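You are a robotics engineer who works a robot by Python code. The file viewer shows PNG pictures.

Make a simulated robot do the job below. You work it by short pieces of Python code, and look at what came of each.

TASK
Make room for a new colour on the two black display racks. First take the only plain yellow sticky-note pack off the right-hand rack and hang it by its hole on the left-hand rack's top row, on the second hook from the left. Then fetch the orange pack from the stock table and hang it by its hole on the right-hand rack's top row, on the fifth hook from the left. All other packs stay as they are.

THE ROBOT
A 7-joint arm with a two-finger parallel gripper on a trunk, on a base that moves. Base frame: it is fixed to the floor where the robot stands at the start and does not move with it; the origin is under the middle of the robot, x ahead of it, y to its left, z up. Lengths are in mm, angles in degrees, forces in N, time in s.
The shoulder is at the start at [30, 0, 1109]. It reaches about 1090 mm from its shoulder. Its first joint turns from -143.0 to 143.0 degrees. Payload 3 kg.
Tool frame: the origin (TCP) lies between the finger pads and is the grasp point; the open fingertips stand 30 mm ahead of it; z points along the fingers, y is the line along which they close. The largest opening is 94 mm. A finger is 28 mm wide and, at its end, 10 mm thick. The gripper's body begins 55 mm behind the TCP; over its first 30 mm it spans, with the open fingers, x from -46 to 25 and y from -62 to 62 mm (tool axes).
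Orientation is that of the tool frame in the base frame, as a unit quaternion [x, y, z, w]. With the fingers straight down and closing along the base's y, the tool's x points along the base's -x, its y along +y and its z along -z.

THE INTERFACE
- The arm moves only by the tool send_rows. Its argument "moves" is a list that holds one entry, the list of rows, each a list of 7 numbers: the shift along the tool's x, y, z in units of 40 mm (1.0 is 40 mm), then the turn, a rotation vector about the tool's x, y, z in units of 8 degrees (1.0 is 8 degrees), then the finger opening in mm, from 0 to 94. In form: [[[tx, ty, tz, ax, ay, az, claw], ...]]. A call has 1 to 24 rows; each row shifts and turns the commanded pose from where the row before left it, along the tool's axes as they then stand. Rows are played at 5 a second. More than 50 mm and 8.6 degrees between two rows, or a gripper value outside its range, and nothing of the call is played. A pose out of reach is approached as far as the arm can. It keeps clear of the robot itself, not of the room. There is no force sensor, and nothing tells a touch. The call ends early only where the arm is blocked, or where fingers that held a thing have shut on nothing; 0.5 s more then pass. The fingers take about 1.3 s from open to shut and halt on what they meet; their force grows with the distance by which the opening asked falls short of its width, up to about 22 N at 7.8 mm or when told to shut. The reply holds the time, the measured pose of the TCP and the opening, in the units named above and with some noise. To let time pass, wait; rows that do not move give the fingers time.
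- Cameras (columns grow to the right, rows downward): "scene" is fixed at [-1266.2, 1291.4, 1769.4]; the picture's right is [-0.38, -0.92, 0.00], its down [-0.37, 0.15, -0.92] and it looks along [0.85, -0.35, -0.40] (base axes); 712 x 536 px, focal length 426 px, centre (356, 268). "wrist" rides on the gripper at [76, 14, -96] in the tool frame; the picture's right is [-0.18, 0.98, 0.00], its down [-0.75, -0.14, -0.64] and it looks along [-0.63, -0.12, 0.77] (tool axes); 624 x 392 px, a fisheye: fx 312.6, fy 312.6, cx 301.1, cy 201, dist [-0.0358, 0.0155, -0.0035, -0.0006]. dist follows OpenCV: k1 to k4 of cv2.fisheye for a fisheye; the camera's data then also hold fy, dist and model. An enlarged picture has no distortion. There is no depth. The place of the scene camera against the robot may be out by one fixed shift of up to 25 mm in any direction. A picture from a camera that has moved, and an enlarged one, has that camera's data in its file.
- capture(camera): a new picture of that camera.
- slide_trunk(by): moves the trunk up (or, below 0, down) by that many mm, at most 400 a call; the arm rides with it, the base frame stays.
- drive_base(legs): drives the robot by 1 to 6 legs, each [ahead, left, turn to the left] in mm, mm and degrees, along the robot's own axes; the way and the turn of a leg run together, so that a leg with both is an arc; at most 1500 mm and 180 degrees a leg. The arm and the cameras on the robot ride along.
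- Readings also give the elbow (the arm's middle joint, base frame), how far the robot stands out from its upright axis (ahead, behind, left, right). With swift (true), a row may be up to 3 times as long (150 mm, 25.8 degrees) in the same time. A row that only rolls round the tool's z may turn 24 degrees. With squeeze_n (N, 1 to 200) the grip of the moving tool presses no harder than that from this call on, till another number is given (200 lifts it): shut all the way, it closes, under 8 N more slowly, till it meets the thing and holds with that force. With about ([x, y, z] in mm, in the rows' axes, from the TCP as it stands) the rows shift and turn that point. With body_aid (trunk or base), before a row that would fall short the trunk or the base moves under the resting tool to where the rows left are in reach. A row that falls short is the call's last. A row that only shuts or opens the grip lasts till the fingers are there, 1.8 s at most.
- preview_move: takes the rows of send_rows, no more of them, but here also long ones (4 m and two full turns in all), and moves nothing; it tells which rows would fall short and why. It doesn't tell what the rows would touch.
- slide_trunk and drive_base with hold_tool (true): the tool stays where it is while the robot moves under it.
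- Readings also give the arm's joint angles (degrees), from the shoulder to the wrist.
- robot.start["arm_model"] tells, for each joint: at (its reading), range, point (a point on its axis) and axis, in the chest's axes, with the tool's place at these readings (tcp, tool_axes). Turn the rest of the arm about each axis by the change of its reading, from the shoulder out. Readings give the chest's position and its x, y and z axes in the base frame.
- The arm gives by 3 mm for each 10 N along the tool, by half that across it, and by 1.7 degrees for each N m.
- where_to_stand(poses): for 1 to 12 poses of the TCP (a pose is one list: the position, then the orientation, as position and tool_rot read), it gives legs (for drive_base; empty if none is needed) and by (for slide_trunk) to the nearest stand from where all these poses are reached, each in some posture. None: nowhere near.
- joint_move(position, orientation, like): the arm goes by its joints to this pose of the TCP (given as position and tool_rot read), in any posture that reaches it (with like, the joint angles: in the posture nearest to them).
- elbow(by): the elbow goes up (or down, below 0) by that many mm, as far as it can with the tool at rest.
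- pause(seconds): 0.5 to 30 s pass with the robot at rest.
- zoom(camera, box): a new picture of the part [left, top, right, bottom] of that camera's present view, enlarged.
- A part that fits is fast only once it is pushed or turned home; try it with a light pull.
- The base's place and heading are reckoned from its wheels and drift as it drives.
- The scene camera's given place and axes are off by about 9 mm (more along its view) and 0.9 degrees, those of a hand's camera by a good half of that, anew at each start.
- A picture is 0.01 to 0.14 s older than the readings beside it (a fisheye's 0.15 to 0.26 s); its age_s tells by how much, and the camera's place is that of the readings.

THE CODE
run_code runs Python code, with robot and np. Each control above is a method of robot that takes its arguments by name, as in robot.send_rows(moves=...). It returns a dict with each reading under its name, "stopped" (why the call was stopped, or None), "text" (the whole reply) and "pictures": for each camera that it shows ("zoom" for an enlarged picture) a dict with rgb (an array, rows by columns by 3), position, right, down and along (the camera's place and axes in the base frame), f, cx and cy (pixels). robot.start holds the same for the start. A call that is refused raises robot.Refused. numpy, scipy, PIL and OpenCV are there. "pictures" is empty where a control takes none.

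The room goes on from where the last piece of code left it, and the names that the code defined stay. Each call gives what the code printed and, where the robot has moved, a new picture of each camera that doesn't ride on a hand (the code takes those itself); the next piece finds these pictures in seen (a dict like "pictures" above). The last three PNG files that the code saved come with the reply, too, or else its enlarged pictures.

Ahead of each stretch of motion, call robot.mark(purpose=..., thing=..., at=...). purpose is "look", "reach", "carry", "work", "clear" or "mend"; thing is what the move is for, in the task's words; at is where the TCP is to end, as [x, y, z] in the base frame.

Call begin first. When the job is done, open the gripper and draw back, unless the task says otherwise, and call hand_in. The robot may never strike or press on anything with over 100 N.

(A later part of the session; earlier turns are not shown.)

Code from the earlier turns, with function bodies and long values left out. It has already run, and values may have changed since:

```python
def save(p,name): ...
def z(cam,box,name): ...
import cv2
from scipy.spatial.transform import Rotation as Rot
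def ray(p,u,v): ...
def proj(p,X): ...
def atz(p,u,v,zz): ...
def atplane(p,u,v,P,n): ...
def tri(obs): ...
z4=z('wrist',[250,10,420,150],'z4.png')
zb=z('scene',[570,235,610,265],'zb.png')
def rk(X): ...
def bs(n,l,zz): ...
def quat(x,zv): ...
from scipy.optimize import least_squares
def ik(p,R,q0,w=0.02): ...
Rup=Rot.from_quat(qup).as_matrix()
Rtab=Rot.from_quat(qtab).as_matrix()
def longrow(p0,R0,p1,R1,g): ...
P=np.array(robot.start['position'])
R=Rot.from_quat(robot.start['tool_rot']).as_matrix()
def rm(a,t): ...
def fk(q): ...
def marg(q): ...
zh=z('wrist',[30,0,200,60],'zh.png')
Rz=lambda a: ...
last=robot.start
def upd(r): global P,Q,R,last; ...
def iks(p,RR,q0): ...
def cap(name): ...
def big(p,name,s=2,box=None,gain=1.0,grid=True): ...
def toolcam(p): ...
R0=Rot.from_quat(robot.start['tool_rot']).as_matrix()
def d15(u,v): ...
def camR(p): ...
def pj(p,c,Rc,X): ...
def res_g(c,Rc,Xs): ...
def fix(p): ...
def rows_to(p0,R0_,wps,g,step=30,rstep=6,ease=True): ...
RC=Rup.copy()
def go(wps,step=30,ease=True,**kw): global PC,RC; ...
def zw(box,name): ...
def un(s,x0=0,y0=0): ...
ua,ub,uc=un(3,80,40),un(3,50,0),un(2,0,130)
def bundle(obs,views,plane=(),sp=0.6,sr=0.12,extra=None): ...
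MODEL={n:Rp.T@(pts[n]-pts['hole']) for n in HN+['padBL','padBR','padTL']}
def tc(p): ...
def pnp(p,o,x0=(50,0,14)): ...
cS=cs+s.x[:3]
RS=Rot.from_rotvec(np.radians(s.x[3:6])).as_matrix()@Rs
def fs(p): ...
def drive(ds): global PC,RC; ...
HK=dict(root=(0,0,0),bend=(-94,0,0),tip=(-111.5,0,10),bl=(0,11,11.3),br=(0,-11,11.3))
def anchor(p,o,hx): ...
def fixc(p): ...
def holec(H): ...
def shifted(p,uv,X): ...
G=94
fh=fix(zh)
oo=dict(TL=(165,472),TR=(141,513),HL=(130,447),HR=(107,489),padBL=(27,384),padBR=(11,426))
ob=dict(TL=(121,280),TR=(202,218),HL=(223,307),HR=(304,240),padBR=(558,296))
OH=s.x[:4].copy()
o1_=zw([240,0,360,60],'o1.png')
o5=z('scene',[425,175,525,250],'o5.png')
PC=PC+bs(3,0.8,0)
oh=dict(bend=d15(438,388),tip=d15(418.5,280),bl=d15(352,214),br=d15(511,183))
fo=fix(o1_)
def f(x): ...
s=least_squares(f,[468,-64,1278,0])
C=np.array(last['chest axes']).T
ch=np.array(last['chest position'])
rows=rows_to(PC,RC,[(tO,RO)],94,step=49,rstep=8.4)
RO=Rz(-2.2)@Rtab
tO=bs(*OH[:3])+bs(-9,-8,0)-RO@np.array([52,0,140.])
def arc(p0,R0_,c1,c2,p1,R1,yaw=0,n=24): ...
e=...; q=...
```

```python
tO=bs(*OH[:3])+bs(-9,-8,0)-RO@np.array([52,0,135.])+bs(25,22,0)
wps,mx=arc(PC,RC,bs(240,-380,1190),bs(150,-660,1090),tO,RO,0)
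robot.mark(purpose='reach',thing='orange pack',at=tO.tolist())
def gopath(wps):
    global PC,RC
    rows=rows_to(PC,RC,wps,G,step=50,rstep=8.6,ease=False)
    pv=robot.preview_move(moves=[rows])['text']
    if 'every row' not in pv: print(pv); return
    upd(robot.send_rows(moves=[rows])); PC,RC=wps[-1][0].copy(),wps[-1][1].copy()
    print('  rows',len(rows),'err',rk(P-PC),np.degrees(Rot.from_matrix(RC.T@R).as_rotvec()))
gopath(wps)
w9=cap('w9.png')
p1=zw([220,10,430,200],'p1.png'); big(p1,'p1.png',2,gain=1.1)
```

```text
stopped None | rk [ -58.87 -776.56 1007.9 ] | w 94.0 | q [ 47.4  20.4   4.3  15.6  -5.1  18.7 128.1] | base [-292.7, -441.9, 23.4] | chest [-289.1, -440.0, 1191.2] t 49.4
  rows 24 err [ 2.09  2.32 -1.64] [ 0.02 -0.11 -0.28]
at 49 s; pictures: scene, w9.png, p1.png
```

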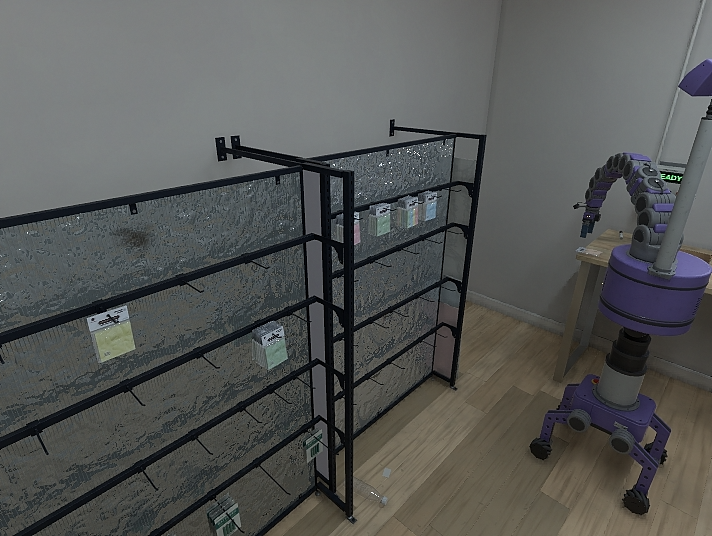

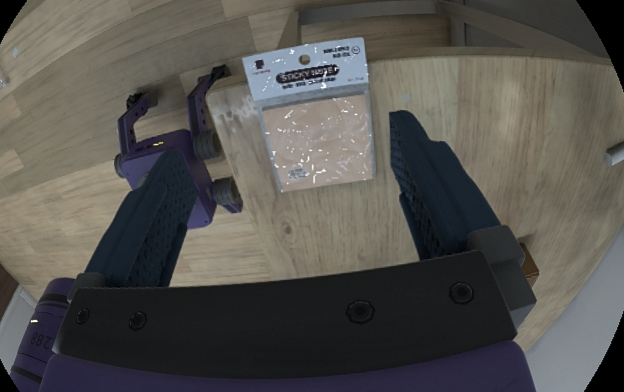

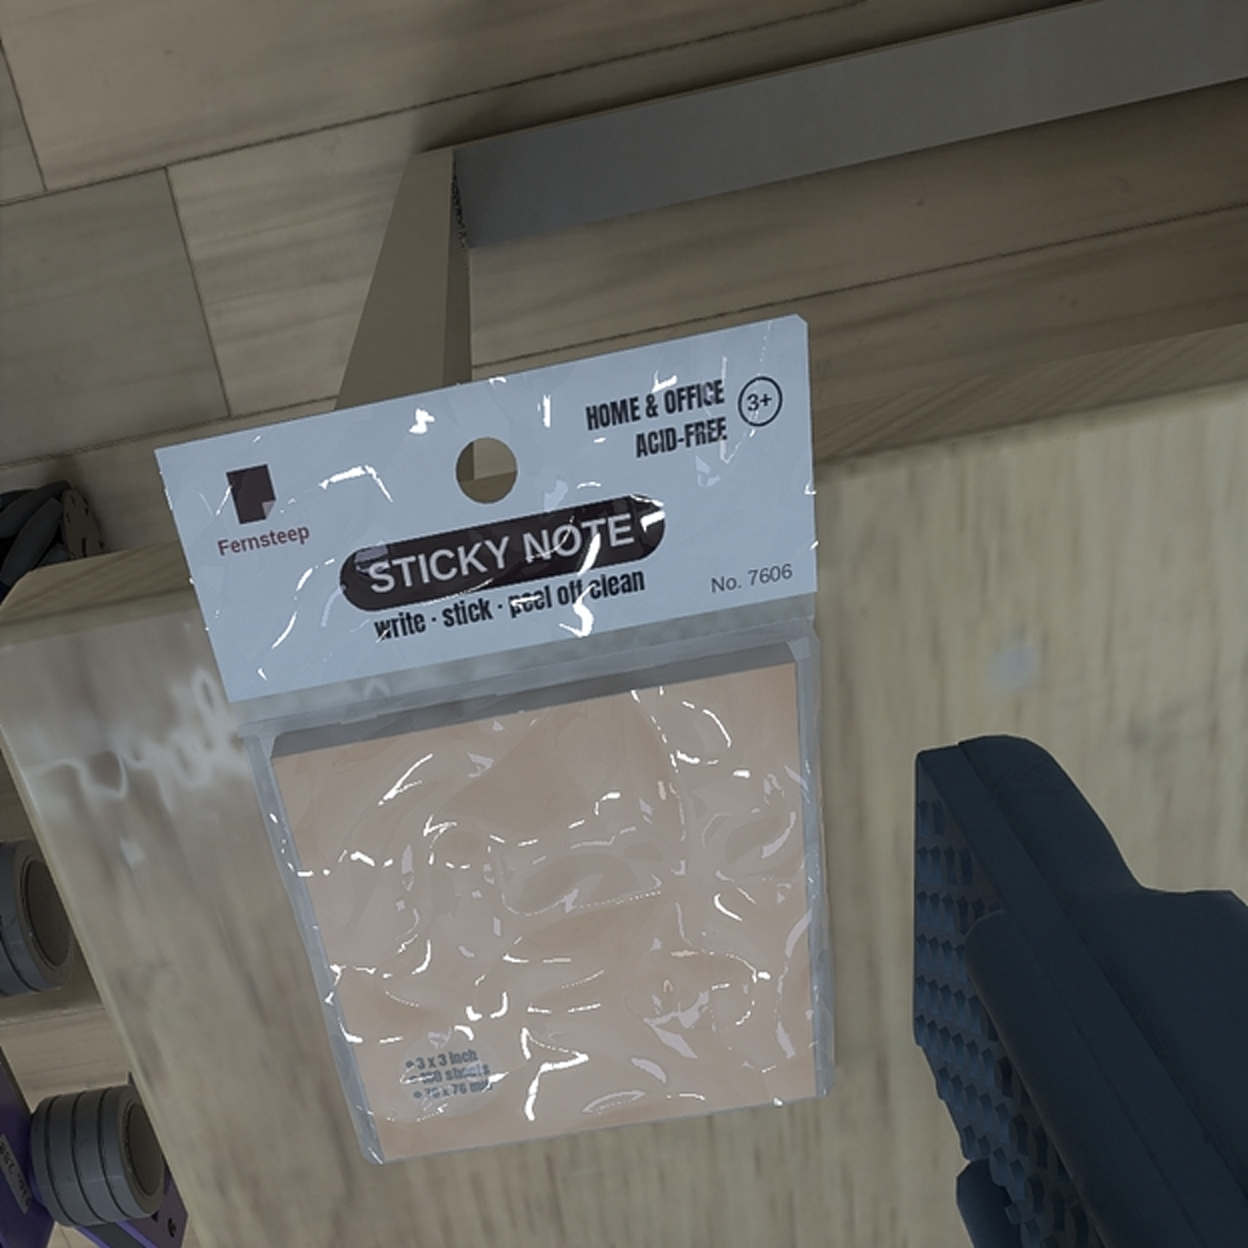

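```python
u2=un(2)
oP=dict(TL=u2(155,449),TR=u2(798,314),HL=u2(229,702),HR=u2(816,591),lg1=u2(225,472),lg2=u2(267,463),lg3=u2(239,525),plus=u2(760,401),hole=u2(486.5,470.5))
x=pnp(p1,oP,(30,20,135))
def flat(p,o,x0):
    fp=fixc(p)
    def f(x):
        M=Rz(x[3])@Rtab; return np.concatenate([pj(p,fp['position'],camR(fp),bs(*x[:3])+M@MODEL[n])-uv for n,uv in o.items()])
    s=least_squares(f,x0); print('flat',s.x,np.sqrt(np.mean(s.fun**2))); return s.x
OH=flat(p1,oP,OH)
pads=dict(pTL=u2(272,757),pTR=u2(795,663),pBL=u2(384,1161),pBR=u2(816,1097))
pp={n:rk(atz(fixc(p1),*uv,OH[2]+4.5)) for n,uv in pads.items()}; print(pp)
for a,b in (('pTL','pTR'),('pBL','pBR'),('pTL','pBL'),('pTR','pBR')):
    d=pp[a]-pp[b]; print(np.linalg.norm(d),np.degrees(np.arctan2(d[1],d[0])))
```

```text
pnp [ 20.28  14.15 122.12   0.9    0.81  -0.15] rms 0.3146839567669692
flat [ -41.33 -793.61  887.31   -1.69] 0.39727803841063736
{'pTL': array([ -71.45, -755.44,  891.81]), 'pTR': array([ -73.87, -830.85,  891.81]), 'pBL': array([-147.49, -752.85,  891.81]), 'pBR': array([-149.77, -828.74,  891.81])}
75.4489562408634 88.16198791195549
75.92677146762784 88.27892690413755
76.08943144801349 -1.9531563890574455
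75.93500801437607 -1.592979738642952
at 49 s; pictures: none, as the robot has not moved
```

```python
RO=Rz(-1.75)@Rtab
t=bs(*OH[:3])-RO@np.array([52,0.5,42.])
robot.mark(purpose='reach',thing='orange pack',at=t.tolist())
r=go([(t,RO)],step=24)
q2=zw([130,10,390,140],'q2.png'); big(q2,'q2.png',2,box=(0,130,624,520),gain=1.2)
q1=zw([130,60,450,260],'q1.png'); big(q1,'q1.png',2,gain=1.3)
q5=z('scene',[570,228,615,262],'q5.png'); big(q5,'q5.png',1.5,gain=1.4)
```

```text
stopped None | rk [ -89.78 -790.68  929.6 ] | w 94.0 | q [ 48.5  22.9   6.   15.9  -5.9  15.7 124. ] | base [-292.7, -441.9, 23.4] | chest [-289.1, -440.1, 1191.2] t 51.1
  rows 6 err [3.51 0.84 0.29] [ 0.    0.   -0.19]
at 51 s; pictures: scene, q2.png, q1.png, q5.png
```

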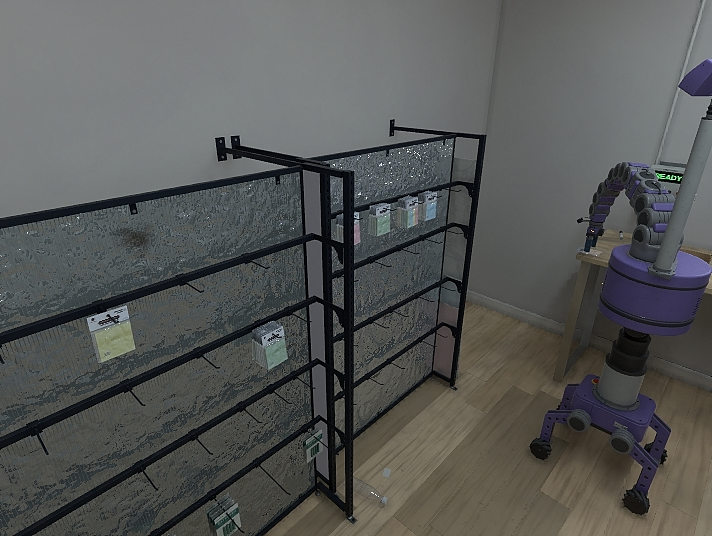

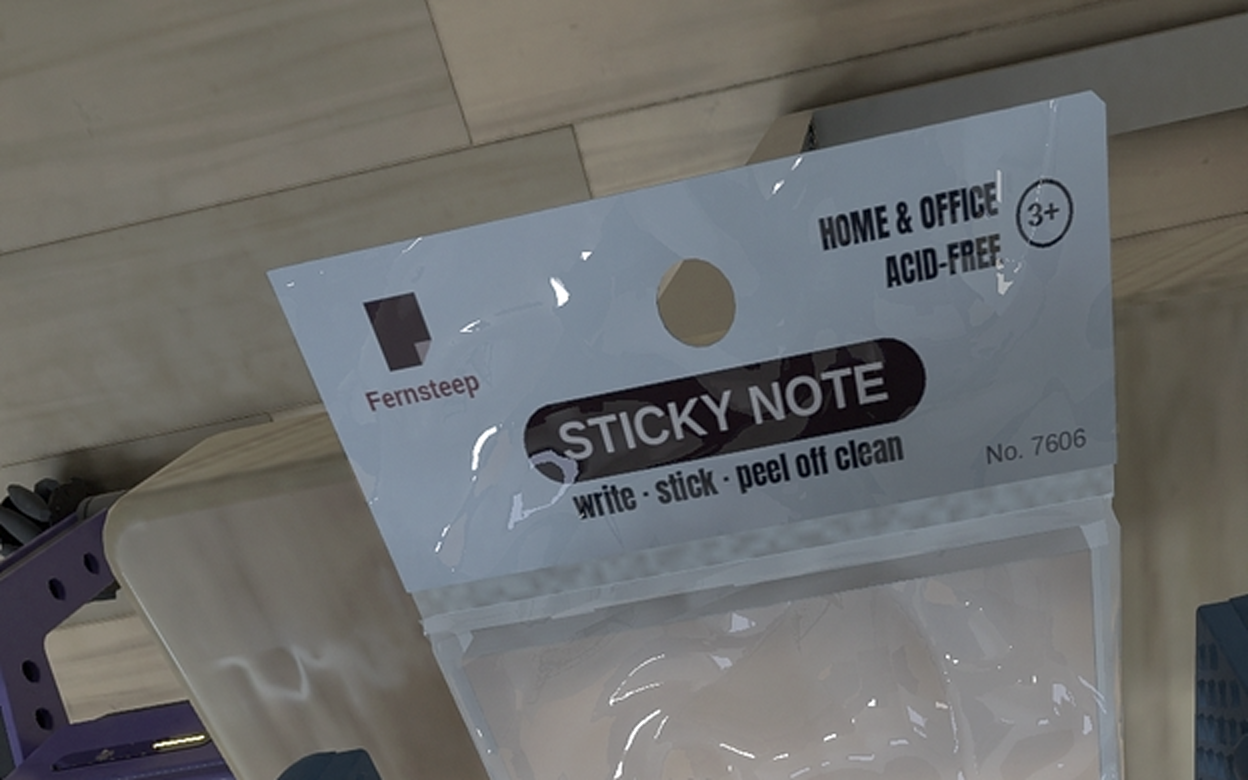

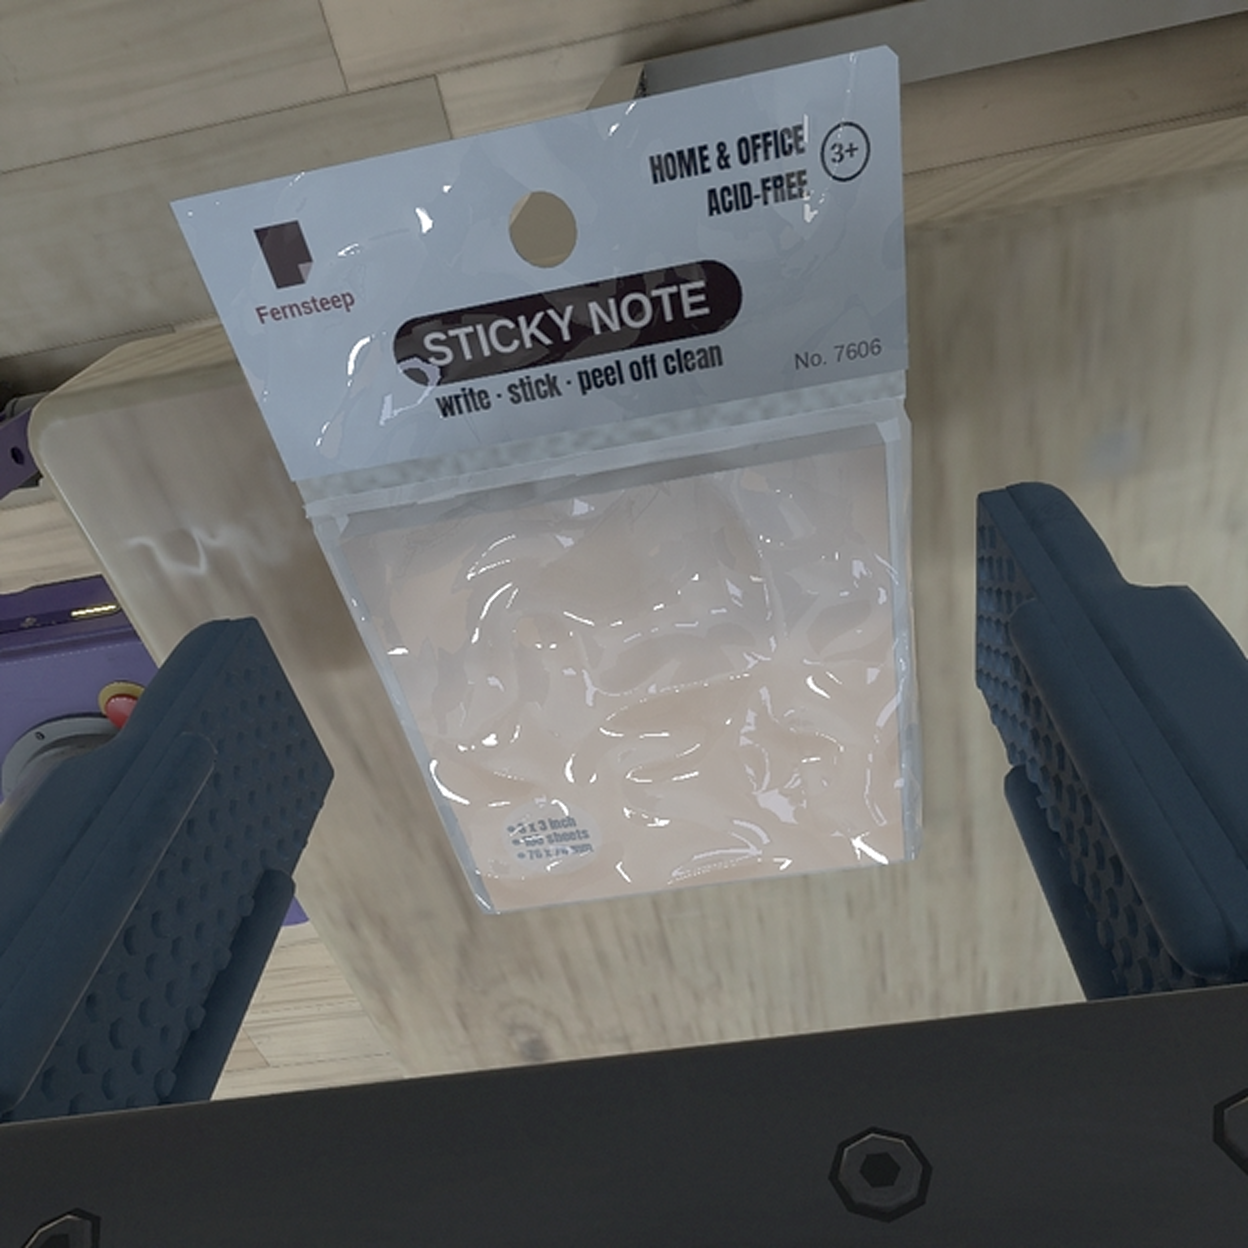

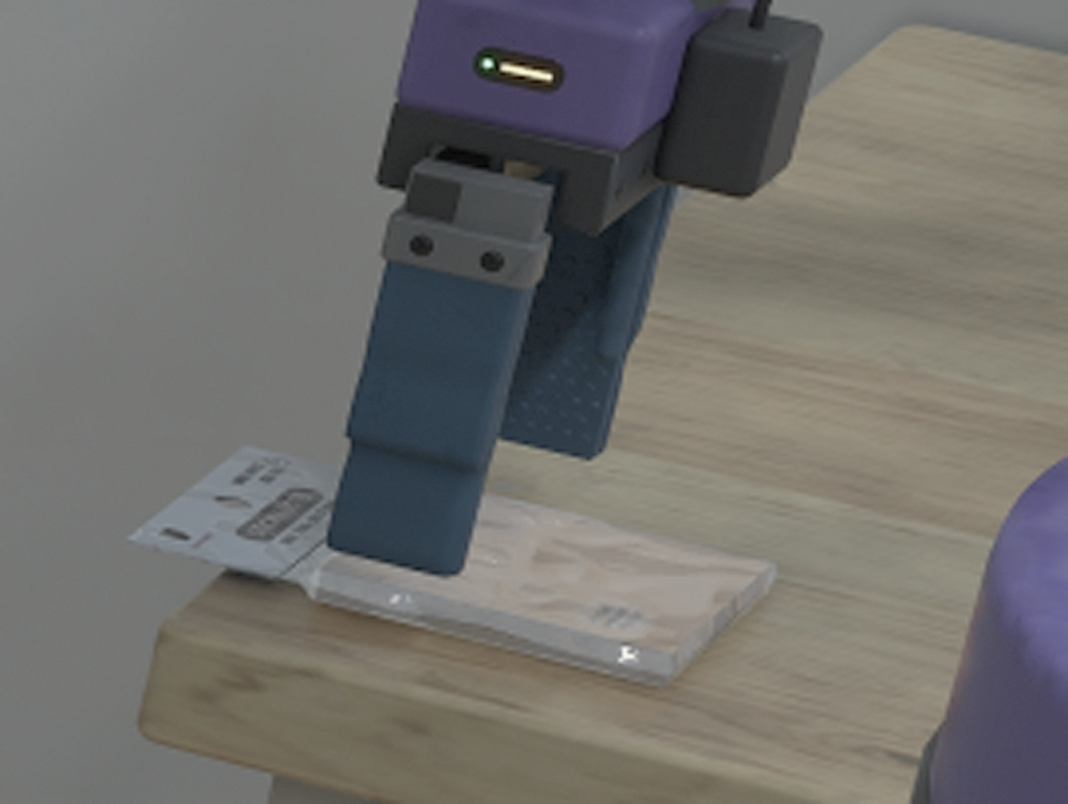

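```python
oQ=dict(TL=uc(267,271),TR=uc(1092,90),HL=uc(408,594),HR=uc(1115,463),lg1=uc(362,303),lg2=uc(414,292),lg3=uc(389,372),plus=uc(1044.5,213),hole=uc(696.5,302.5))
hq=pnp(q2,oQ,(52,0,42)); OH2=flat(q2,oQ,OH)
Rm=Rot.from_matrix([R,RC]).mean().as_matrix(); M=Rz(OH2[3])@Rtab
print('hole in tool',Rm.T@(bs(*OH2[:3])-PC))
oS=dict(TL=d15(128,539),TR=d15(243,446),hole=d15(231,502),HL=d15(276,579))
def f(x): return np.concatenate([pj(q5,cS+x,RS,bs(*OH2[:3])+M@MODEL[n])-uv for n,uv in oS.items()]+[pj(zb,cS+x,RS,bs(*OH2[:3])+M@MODEL[n])-uv for n,uv in ob.items() if n[0]!='p']+[x/30])
s=least_squares(f,np.zeros(3)); print(s.x,s.fun)
sq=fs(q5); sq['position']=cS+s.x
def ontool(uv,y): return Rm.T@(atplane(sq,*d15(*uv),PC+Rm@[0,y,0],Rm[:,1])-PC)
print('far finger',ontool((593,460),48.9),ontool((503,439),48.9))
print('near finger',ontool((335,549),-57),ontool((450,575),-57))
print('pack near side bottom',ontool((320,602),-42),ontool((668,684),-42),'top',ontool((676,656),-41),ontool((325,577),-41),'far top',ontool((774,562),41))
```

```text
pnp [50.88  0.64 43.07  0.89 -0.06  0.18] rms 0.3424098340648385
flat [ -42.42 -793.51  886.45   -1.72] 0.4651529440009613
hole in tool [50.91  0.52 42.86]
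[-27.94  -0.02   9.37] [-1.98 -0.83  3.11  0.85  1.78  0.59 -0.   -1.88 -1.83 -0.33  0.15  0.45
 -1.68 -1.33  0.61  2.55 -0.93 -0.    0.31]
far finger [-11.64  48.9   27.56] [ 8.54 48.9  27.78]
near finger [ 12.25 -57.    27.  ] [-12.94 -57.    26.29]
pack near side bottom [ 16.45 -42.    46.02] [-59.53 -42.    44.38] top [-59.45 -41.    37.68] [ 16.93 -41.    40.08] far top [-56.51  41.    38.72]
at 51 s; pictures: none, as the robot has not moved
```

```python
t=PC+RC@np.array([-1,0.2,16.5])
robot.mark(purpose='reach',thing='orange pack',at=t.tolist())
r=go([t],step=7)
r2=zw([130,10,390,140],'r2.png'); big(r2,'r2.png',2,box=(0,130,624,520),gain=1.2)
r1=zw([130,60,450,260],'r1.png'); big(r1,'r1.png',2,gain=1.3)
r5=z('scene',[570,228,615,262],'r5.png'); big(r5,'r5.png',1.5,gain=1.4)
```

```text
stopped None | rk [ -92.64 -791.11  911.5 ] | w 94.0 | q [ 48.3  23.6   6.2  15.7  -5.7  15.3 123.5] | base [-292.7, -441.9, 23.4] | chest [-289.0, -440.2, 1191.2] t 52.1
  rows 4 err [ 1.66  0.58 -1.31] [ 0.14 -0.09 -0.19]
at 52 s; pictures: scene, r2.png, r1.png, r5.png
```

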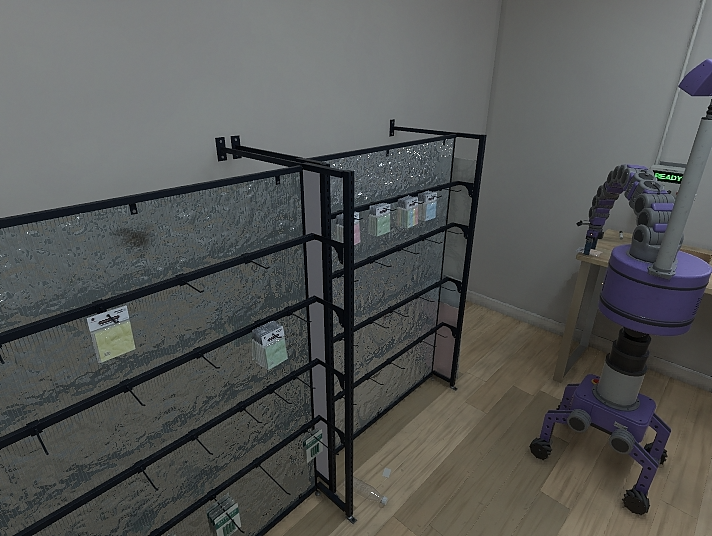

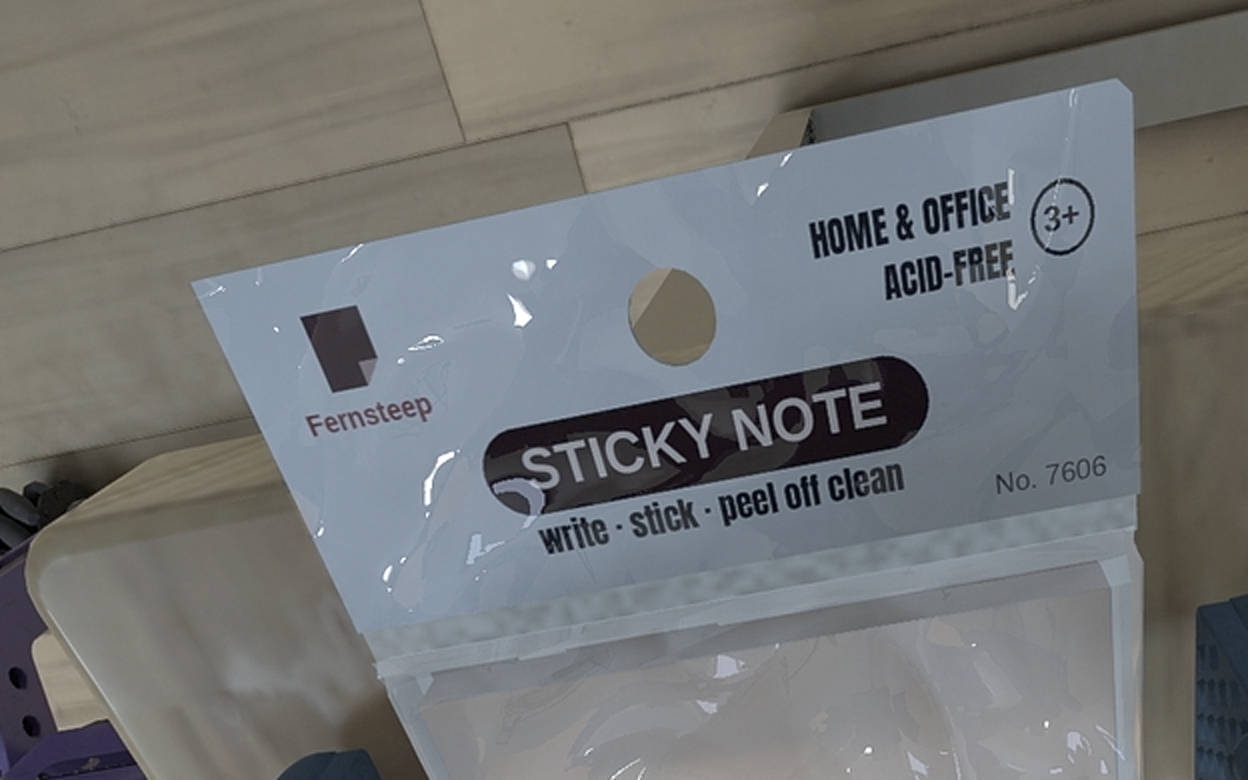

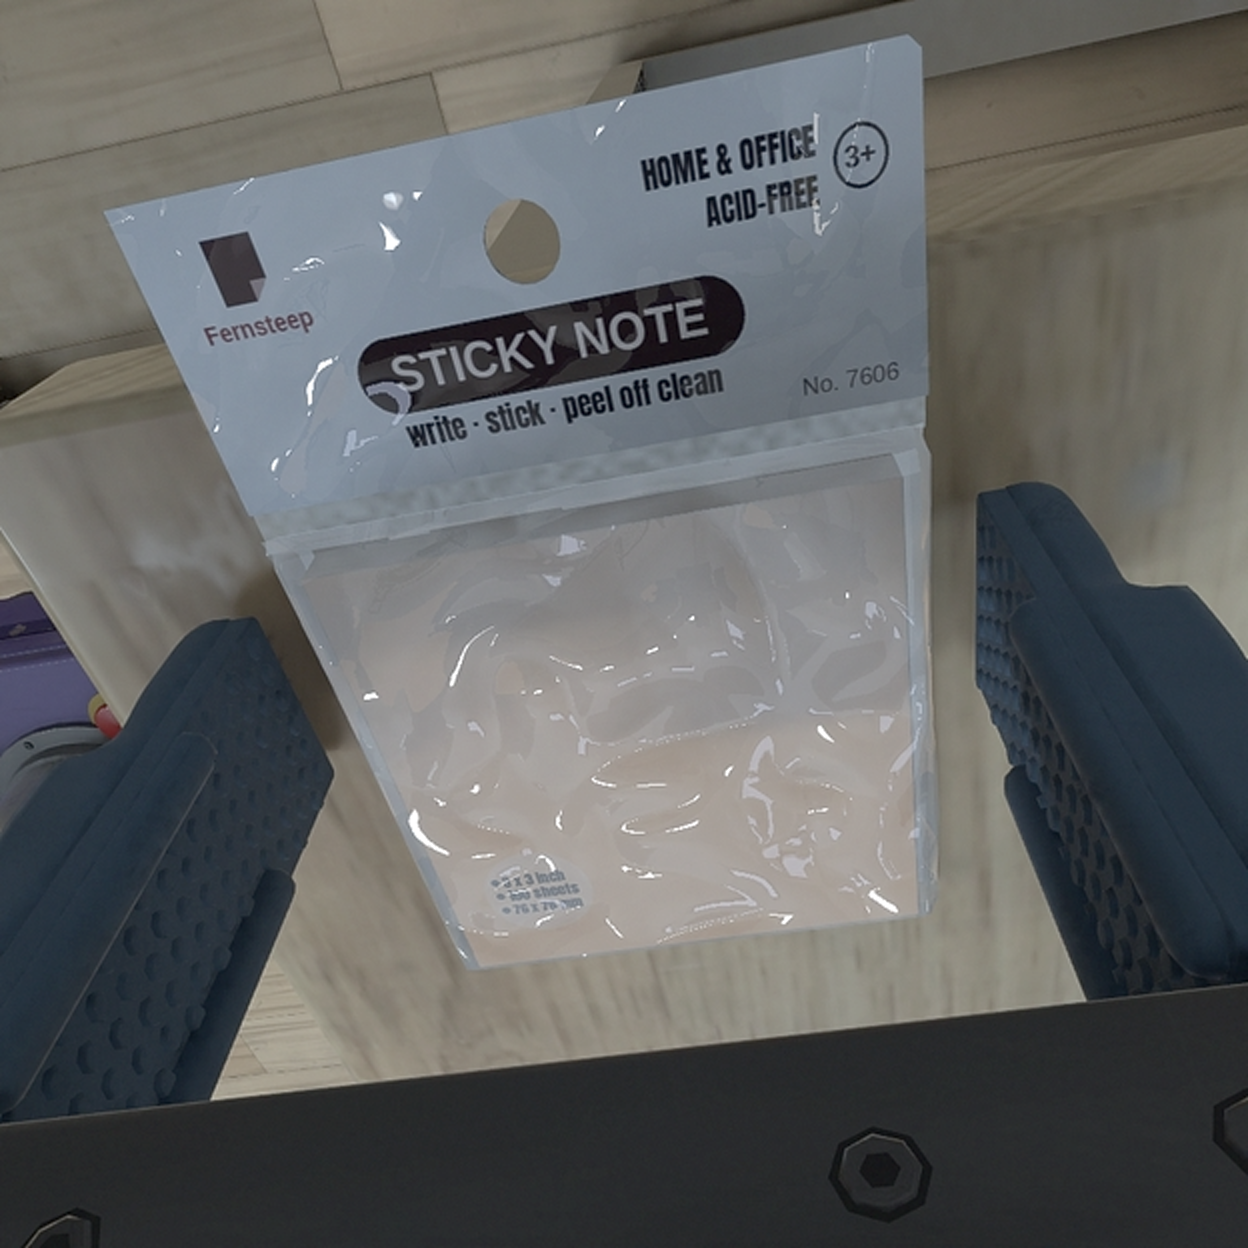

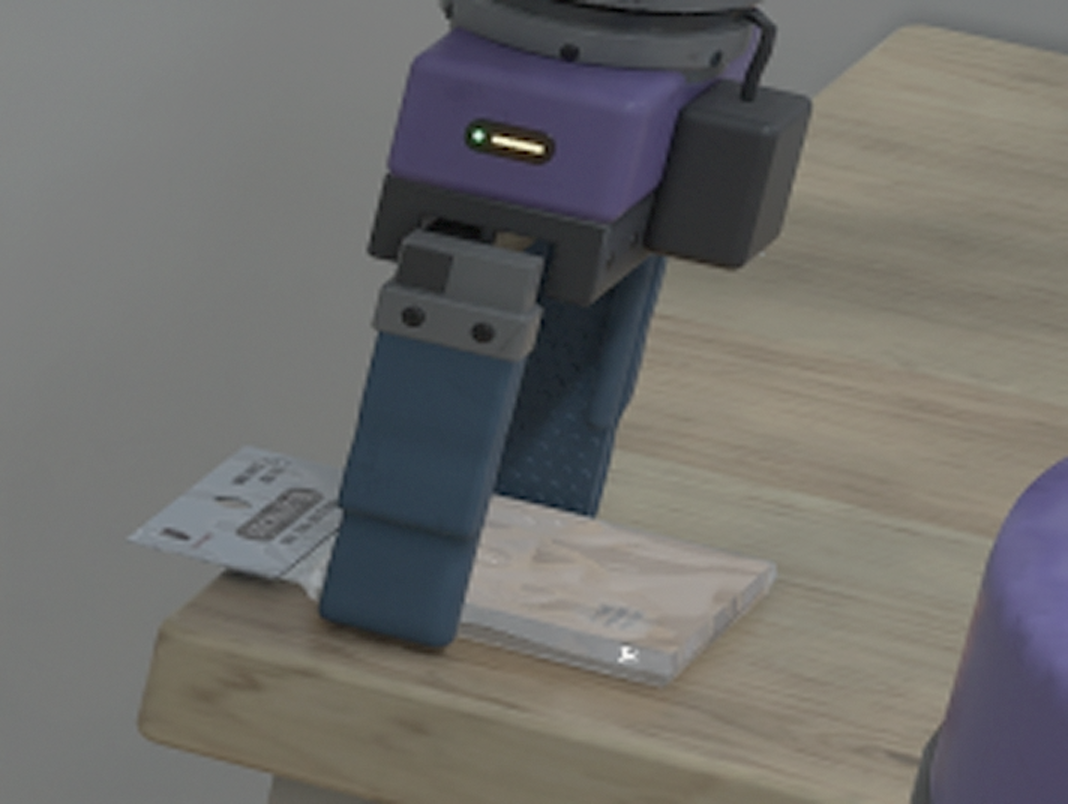

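```python
oR=dict(TL=uc(190,282),TR=uc(1117,78),HL=uc(358,633),HR=uc(1139,493),lg1=uc(299,317),lg2=uc(357,305),lg3=uc(332,394),plus=uc(1062.5,217),hole=uc(672.5,317))
hr=pnp(r2,oR,(52,0,26))
if hr[2]<27.5:
    G=0
    upd(robot.send_rows(moves=[[[0,0,0,0,0,0,0]]],squeeze_n=13))
    if 78<last['gripper_width']<88:
        t=PC+bs(0,0,55)
        robot.mark(purpose='carry',thing='orange pack',at=t.tolist())
        r=go([t],step=15)
s2=zw([130,10,390,140],'s2.png'); big(s2,'s2.png',2,box=(0,130,624,520),gain=1.2)
s5=z('scene',[565,215,625,260],'s5.png'); big(s5,'s5.png',1.5,gain=1.4)
```

```text
pnp [52.56  0.38 28.02  0.73  0.2   0.19] rms 0.26912973119746625
at 52 s; pictures: s2.png, s5.png
```

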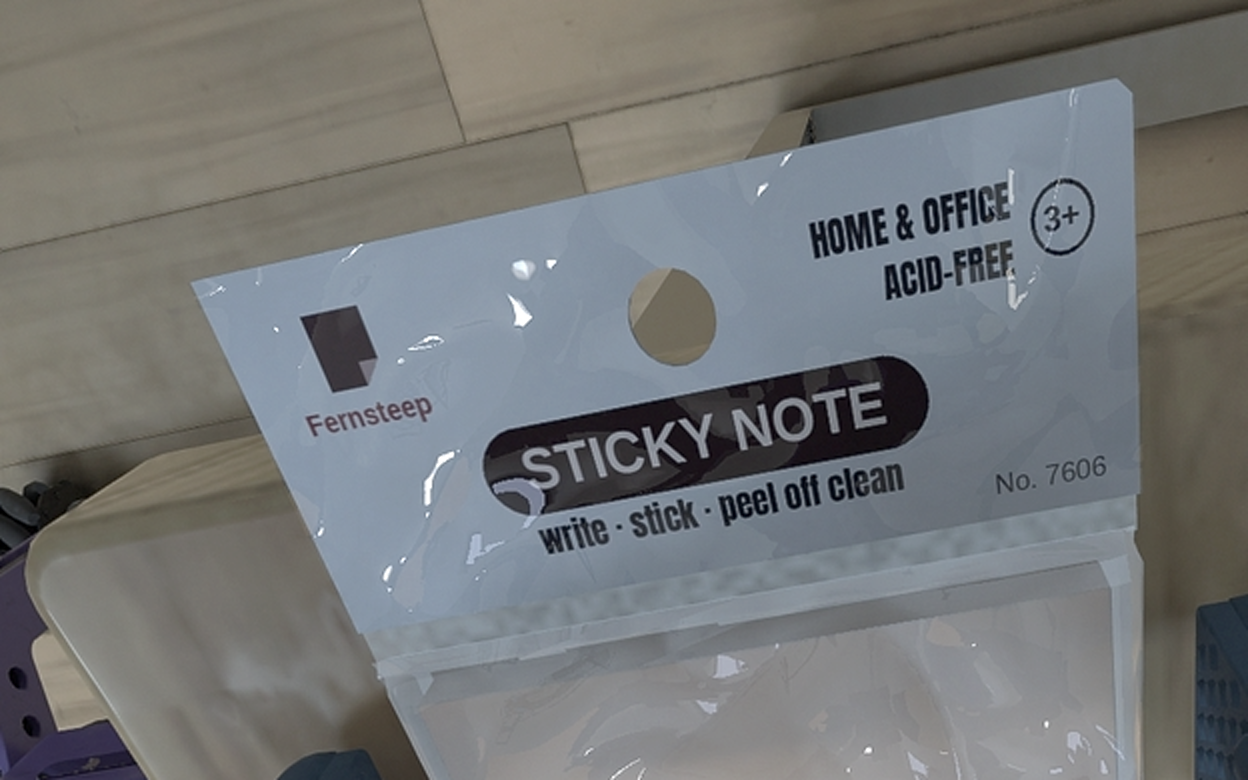

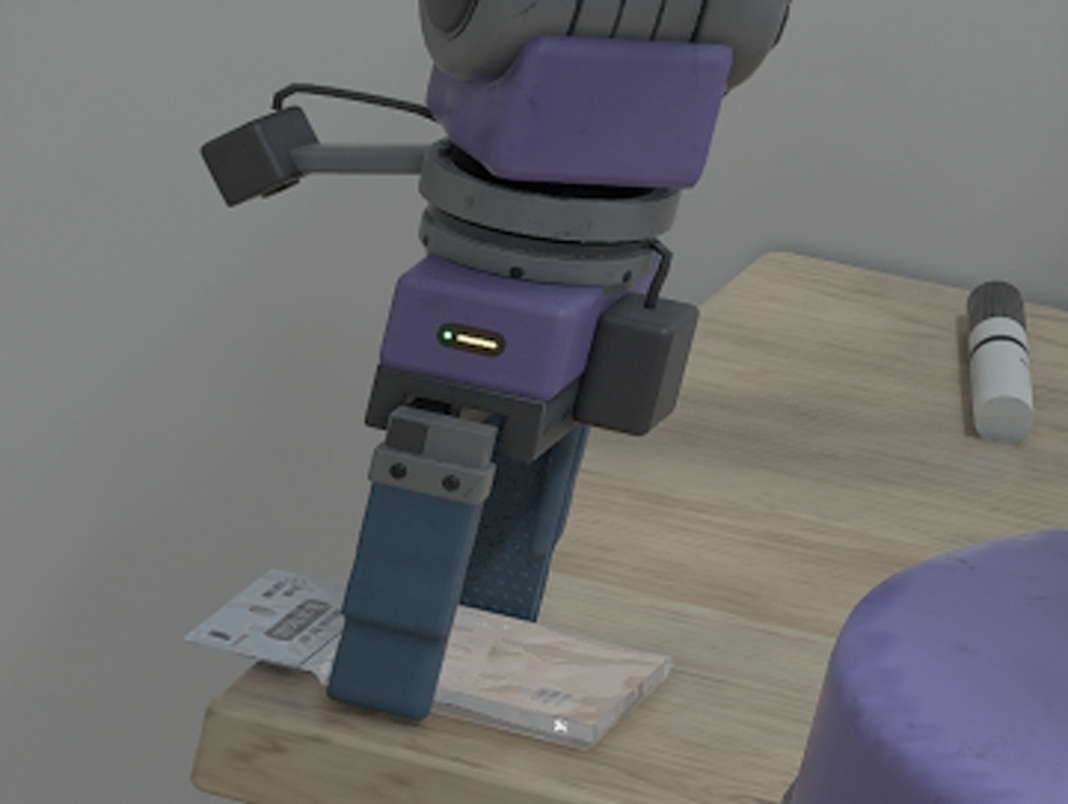

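```python
Rm=Rot.from_matrix([R,RC]).mean().as_matrix()
print('near finger',ontool((327,620),-57),ontool((442,646),-57))
print('pack near side bottom',ontool((460,636),-42),ontool((668,684),-42),'top',ontool((676,656),-41),ontool((468,607),-41))
print('screw',ontool((421,245),-62),ontool((413,316),-62))
big(r5,'r5x.png',4,box=(170,310,470,480),gain=1.5)
# table plane from wood grain seen in two hand views
def warp(p,c,Rc,zz,ns,ls):
    g=np.stack(np.meshgrid(ns,ls,indexing='ij'),-1); X=np.concatenate([g,np.full(g.shape[:2]+(1,),zz)],-1)
    d=(X-c)@Rc; return cv2.remap(cv2.cvtColor(p['rgb'],cv2.COLOR_RGB2GRAY).astype(np.float32),(p['cx']+p['f']*d[...,0]/d[...,2]).astype(np.float32),(p['cy']+p['f']*d[...,1]/d[...,2]).astype(np.float32),cv2.INTER_LINEAR)
def campack(p,o):
    x=flat(p,o,OH); M=Rz(x[3])@Rtab; fp=fixc(p); return M.T@(fp['position']-bs(*x[:3])),M.T@camR(fp)
ca,cb=campack(p1,oP),campack(r2,oR)
for ns,ls in ((np.arange(-130,-119,.3),np.arange(-40,35,.3)),(np.arange(-36,-22,.3),np.arange(52,75,.3))):
    out=[]
    for zz in np.arange(0,12,1.):
        A=warp(p1,*ca,zz,ns,ls);B=warp(r1,*cb,zz,ns,ls); A=A-cv2.GaussianBlur(A,(0,0),8);B=B-cv2.GaussianBlur(B,(0,0),8)
        out.append(np.corrcoef(A.ravel(),B.ravel())[0,1])
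    print(np.array(out))
```

```text
near finger [ 11.35 -57.    28.04] [-13.88 -57.    27.23]
pack near side bottom [-13.49 -42.    29.22] [-58.47 -42.    28.04] top [-58.4  -41.    21.34] [-13.4  -41.    22.19]
screw [  9.6  -62.   -67.41] [  7.67 -62.   -50.46]
flat [ -41.33 -793.61  887.31   -1.69] 0.39727803841063736
flat [ -41.76 -793.44  884.93   -1.73] 0.4467880292124351
[0.62 0.78 0.9  0.96 0.95 0.89 0.72 0.37 0.26 0.16 0.1  0.2 ]
[0.58 0.63 0.66 0.69 0.7  0.69 0.67 0.63 0.59 0.54 0.48 0.41]
at 52 s; pictures: r5x.png
```

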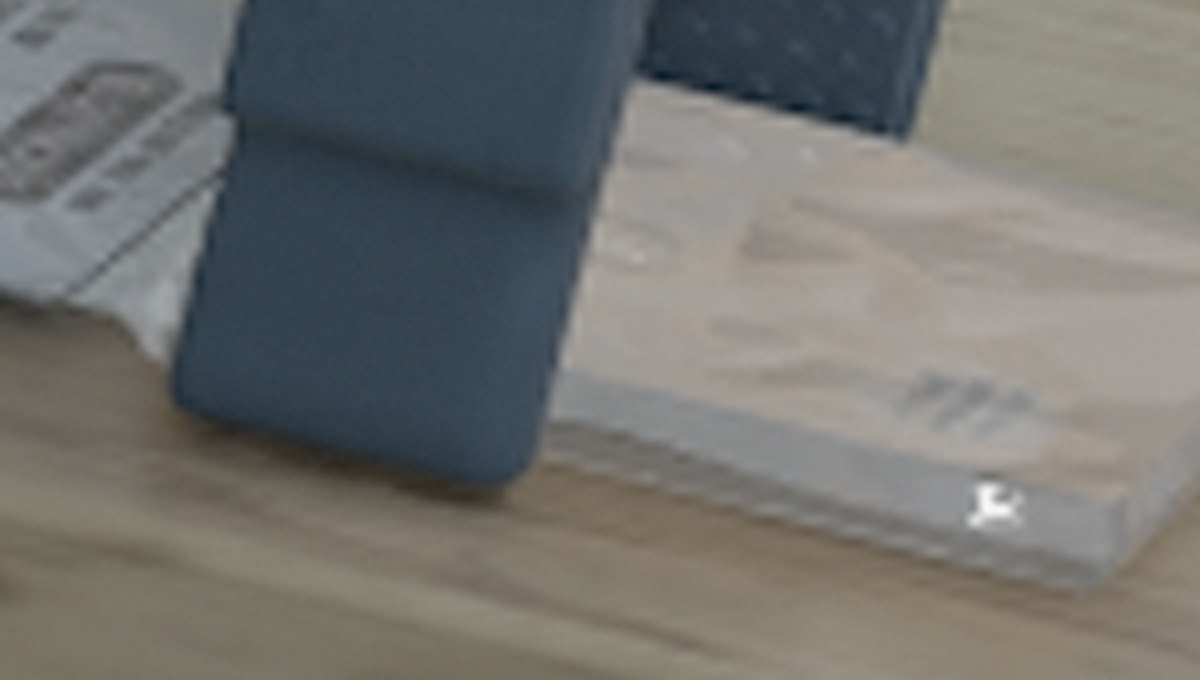

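```python
G=0
upd(robot.send_rows(moves=[[[0,0,0,0,0,0,0]]],squeeze_n=13))
t0=zw([130,10,390,140],'t0.png'); big(t0,'t0.png',2,box=(0,130,624,520),gain=1.2)
if 78<last['gripper_width']<88:
    t=PC+bs(0,0,55)
    robot.mark(purpose='carry',thing='orange pack',at=t.tolist())
    r=go([t],step=15)
t2=zw([130,10,390,140],'t2.png'); big(t2,'t2.png',2,box=(0,130,624,520),gain=1.2)
t5=z('scene',[565,215,625,260],'t5.png'); big(t5,'t5.png',1.5,gain=1.4)
```

```text
stopped None | rk [ -92.24 -790.96  912.9 ] | w 83.3 | q [ 48.3  23.7   6.2  15.6  -5.6  15.5 123.5] | base [-292.7, -441.9, 23.4] | chest [-289.0, -440.2, 1191.2] t 53.1
stopped None | rk [ -92.13 -790.02  965.2 ] | w 83.3 | q [ 48.5  21.5   6.2  16.1  -6.9  17.  124.4] | base [-292.7, -441.9, 23.4] | chest [-289.3, -440.1, 1191.2] t 54.6
  rows 6 err [ 2.17  1.67 -2.61] [ 0.18 -0.31 -0.3 ]
at 55 s; pictures: scene, t0.png, t2.png, t5.png
```

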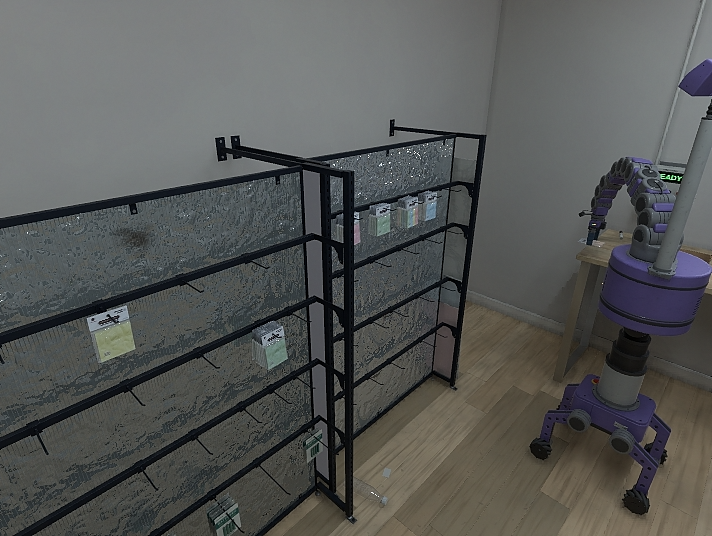

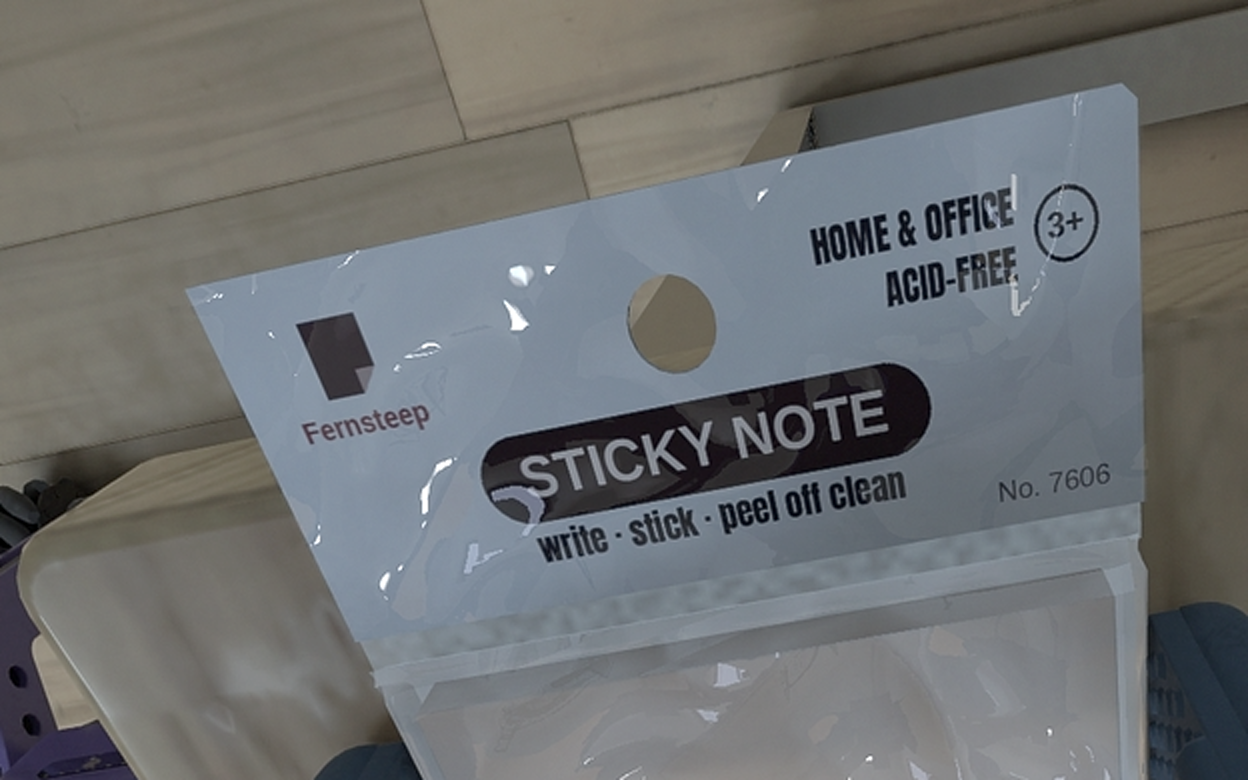

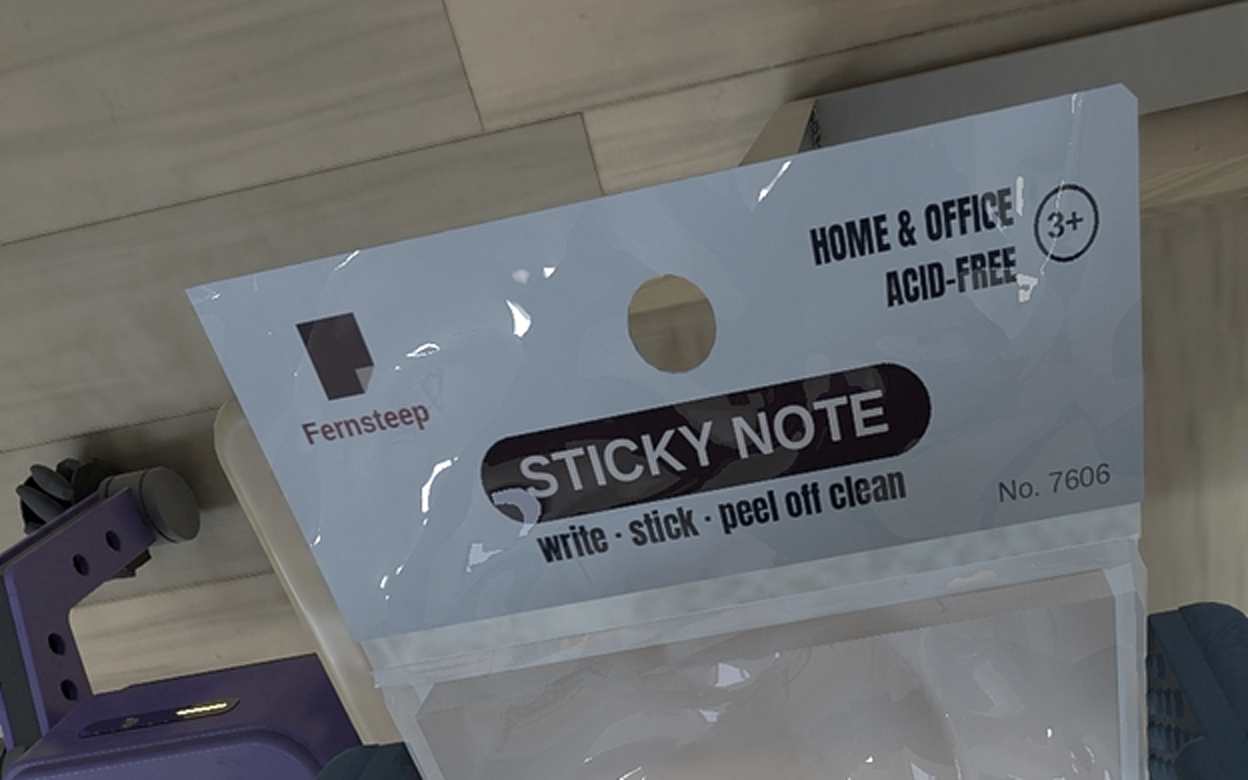

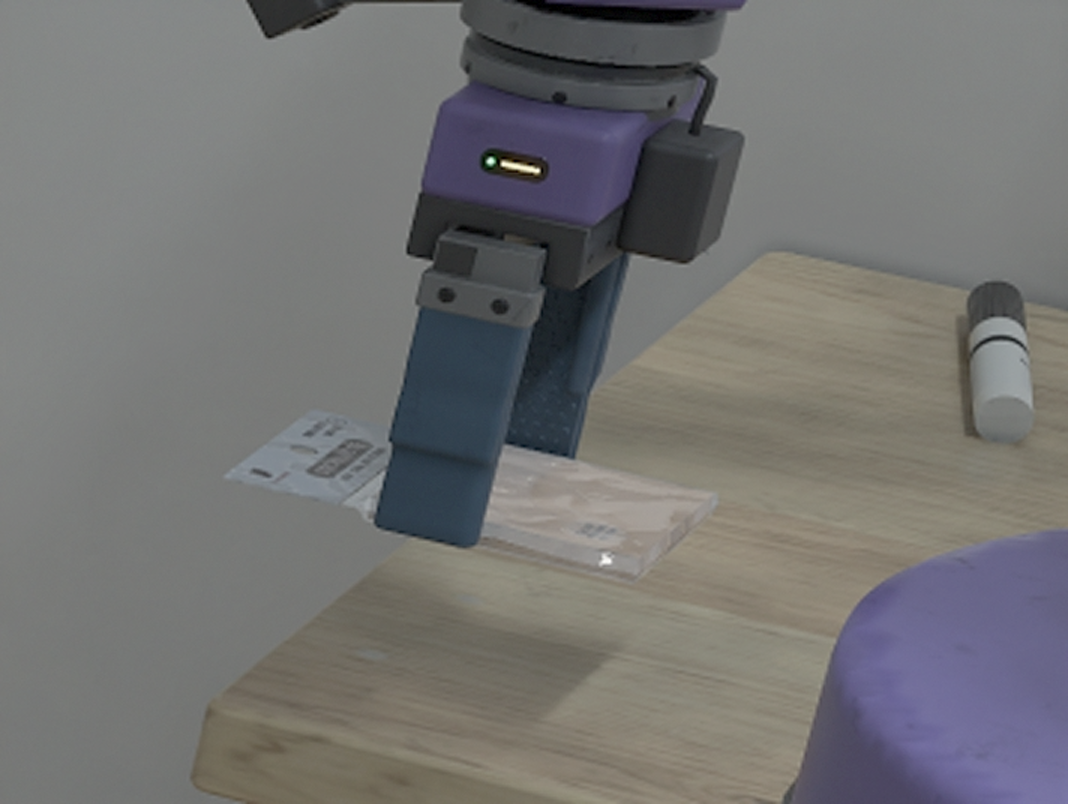

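```python
oT=dict(TL=uc(185,289),TR=uc(1121,83),HL=uc(355,642),HR=uc(1143,501),lg1=uc(295,324),lg2=uc(353,312),lg3=uc(328,402),plus=uc(1066.5,222.5),hole=uc(672,323.5))
ho=pnp(t2,oT,(52,0,26)); HO=ho[:3]
RR5=Rz(-1.4)@Rup
tH=bs(313,-78.5,1278)-RR5@HO
wps,mx=arc(PC,RC,bs(250,-590,1110),bs(170,-150,1215),tH,RR5,0)
print(mx,robot.preview_move(moves=[rows_to(PC,RC,wps,0,step=50,rstep=8.6,ease=False)])['text'])
q=Q.copy()
cn=np.array([[63,-43,27],[63,43,27],[-57,-43,31],[-57,43,31],[14,-53,30],[14,53,30]],float)
for i,(p_,R_) in enumerate(wps):
    q,e=iks(p_,R_,q); W=np.array([rk(p_+R_@c) for c in cn])
    if i%2: print(rk(p_).round(),q.round(),round(e,1),round(marg(q)),'front',W[:,0].max().round(),'low',W[:,2].min().round())
```

```text
pnp [52.29  0.45 26.42  0.73 -0.01  0.15] rms 0.3230937924929935
41.751918227022685 every row is in reach
[ -69. -776.  978.] [ 49.  21.   5.  17.  -2.  16. 124.] 0.0 48 front -4.0 low 944.0
[ -15. -735. 1004.] [ 49.  19.   2.  19.  10.  14. 121.] 0.0 51 front 54.0 low 963.0
[  41. -679. 1033.] [ 46.  17.  -1.  22.  28.  11. 113.] 0.0 59 front 110.0 low 985.0
[  87. -617. 1062.] [ 38.  15.   2.  24.  44.   8. 100.] 0.0 51 front 157.0 low 1008.0
[ 125. -548. 1090.] [25. 13. 12. 27. 52.  3. 85.] 0.0 41 front 193.0 low 1031.0
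[ 155. -474. 1117.] [12. 11. 25. 29. 30. -3. 94.] 0.1 22 front 220.0 low 1054.0
[ 178. -398. 1142.] [  6.  10.  25.  31.   6.  -9. 121.] 0.0 22 front 239.0 low 1078.0
[ 197. -321. 1166.] [ -2.  10.  25.  33.   1. -14. 131.] 0.0 18 front 252.0 low 1101.0
[ 214. -242. 1188.] [-13.  10.  25.  33.   0. -19. 136.] 0.0 16 front 262.0 low 1124.0
[ 234. -163. 1208.] [-27.  11.  25.  32.   1. -23. 139.] 0.0 22 front 274.0 low 1146.0
[ 264.  -99. 1222.] [-39.  13.  25.  28.   3. -24. 143.] 0.0 23 front 296.0 low 1163.0
[ 287.  -77. 1226.] [-44.  15.  24.  26.   4. -24. 146.] 0.0 23 front 319.0 low 1169.0
at 55 s; pictures: scene
```

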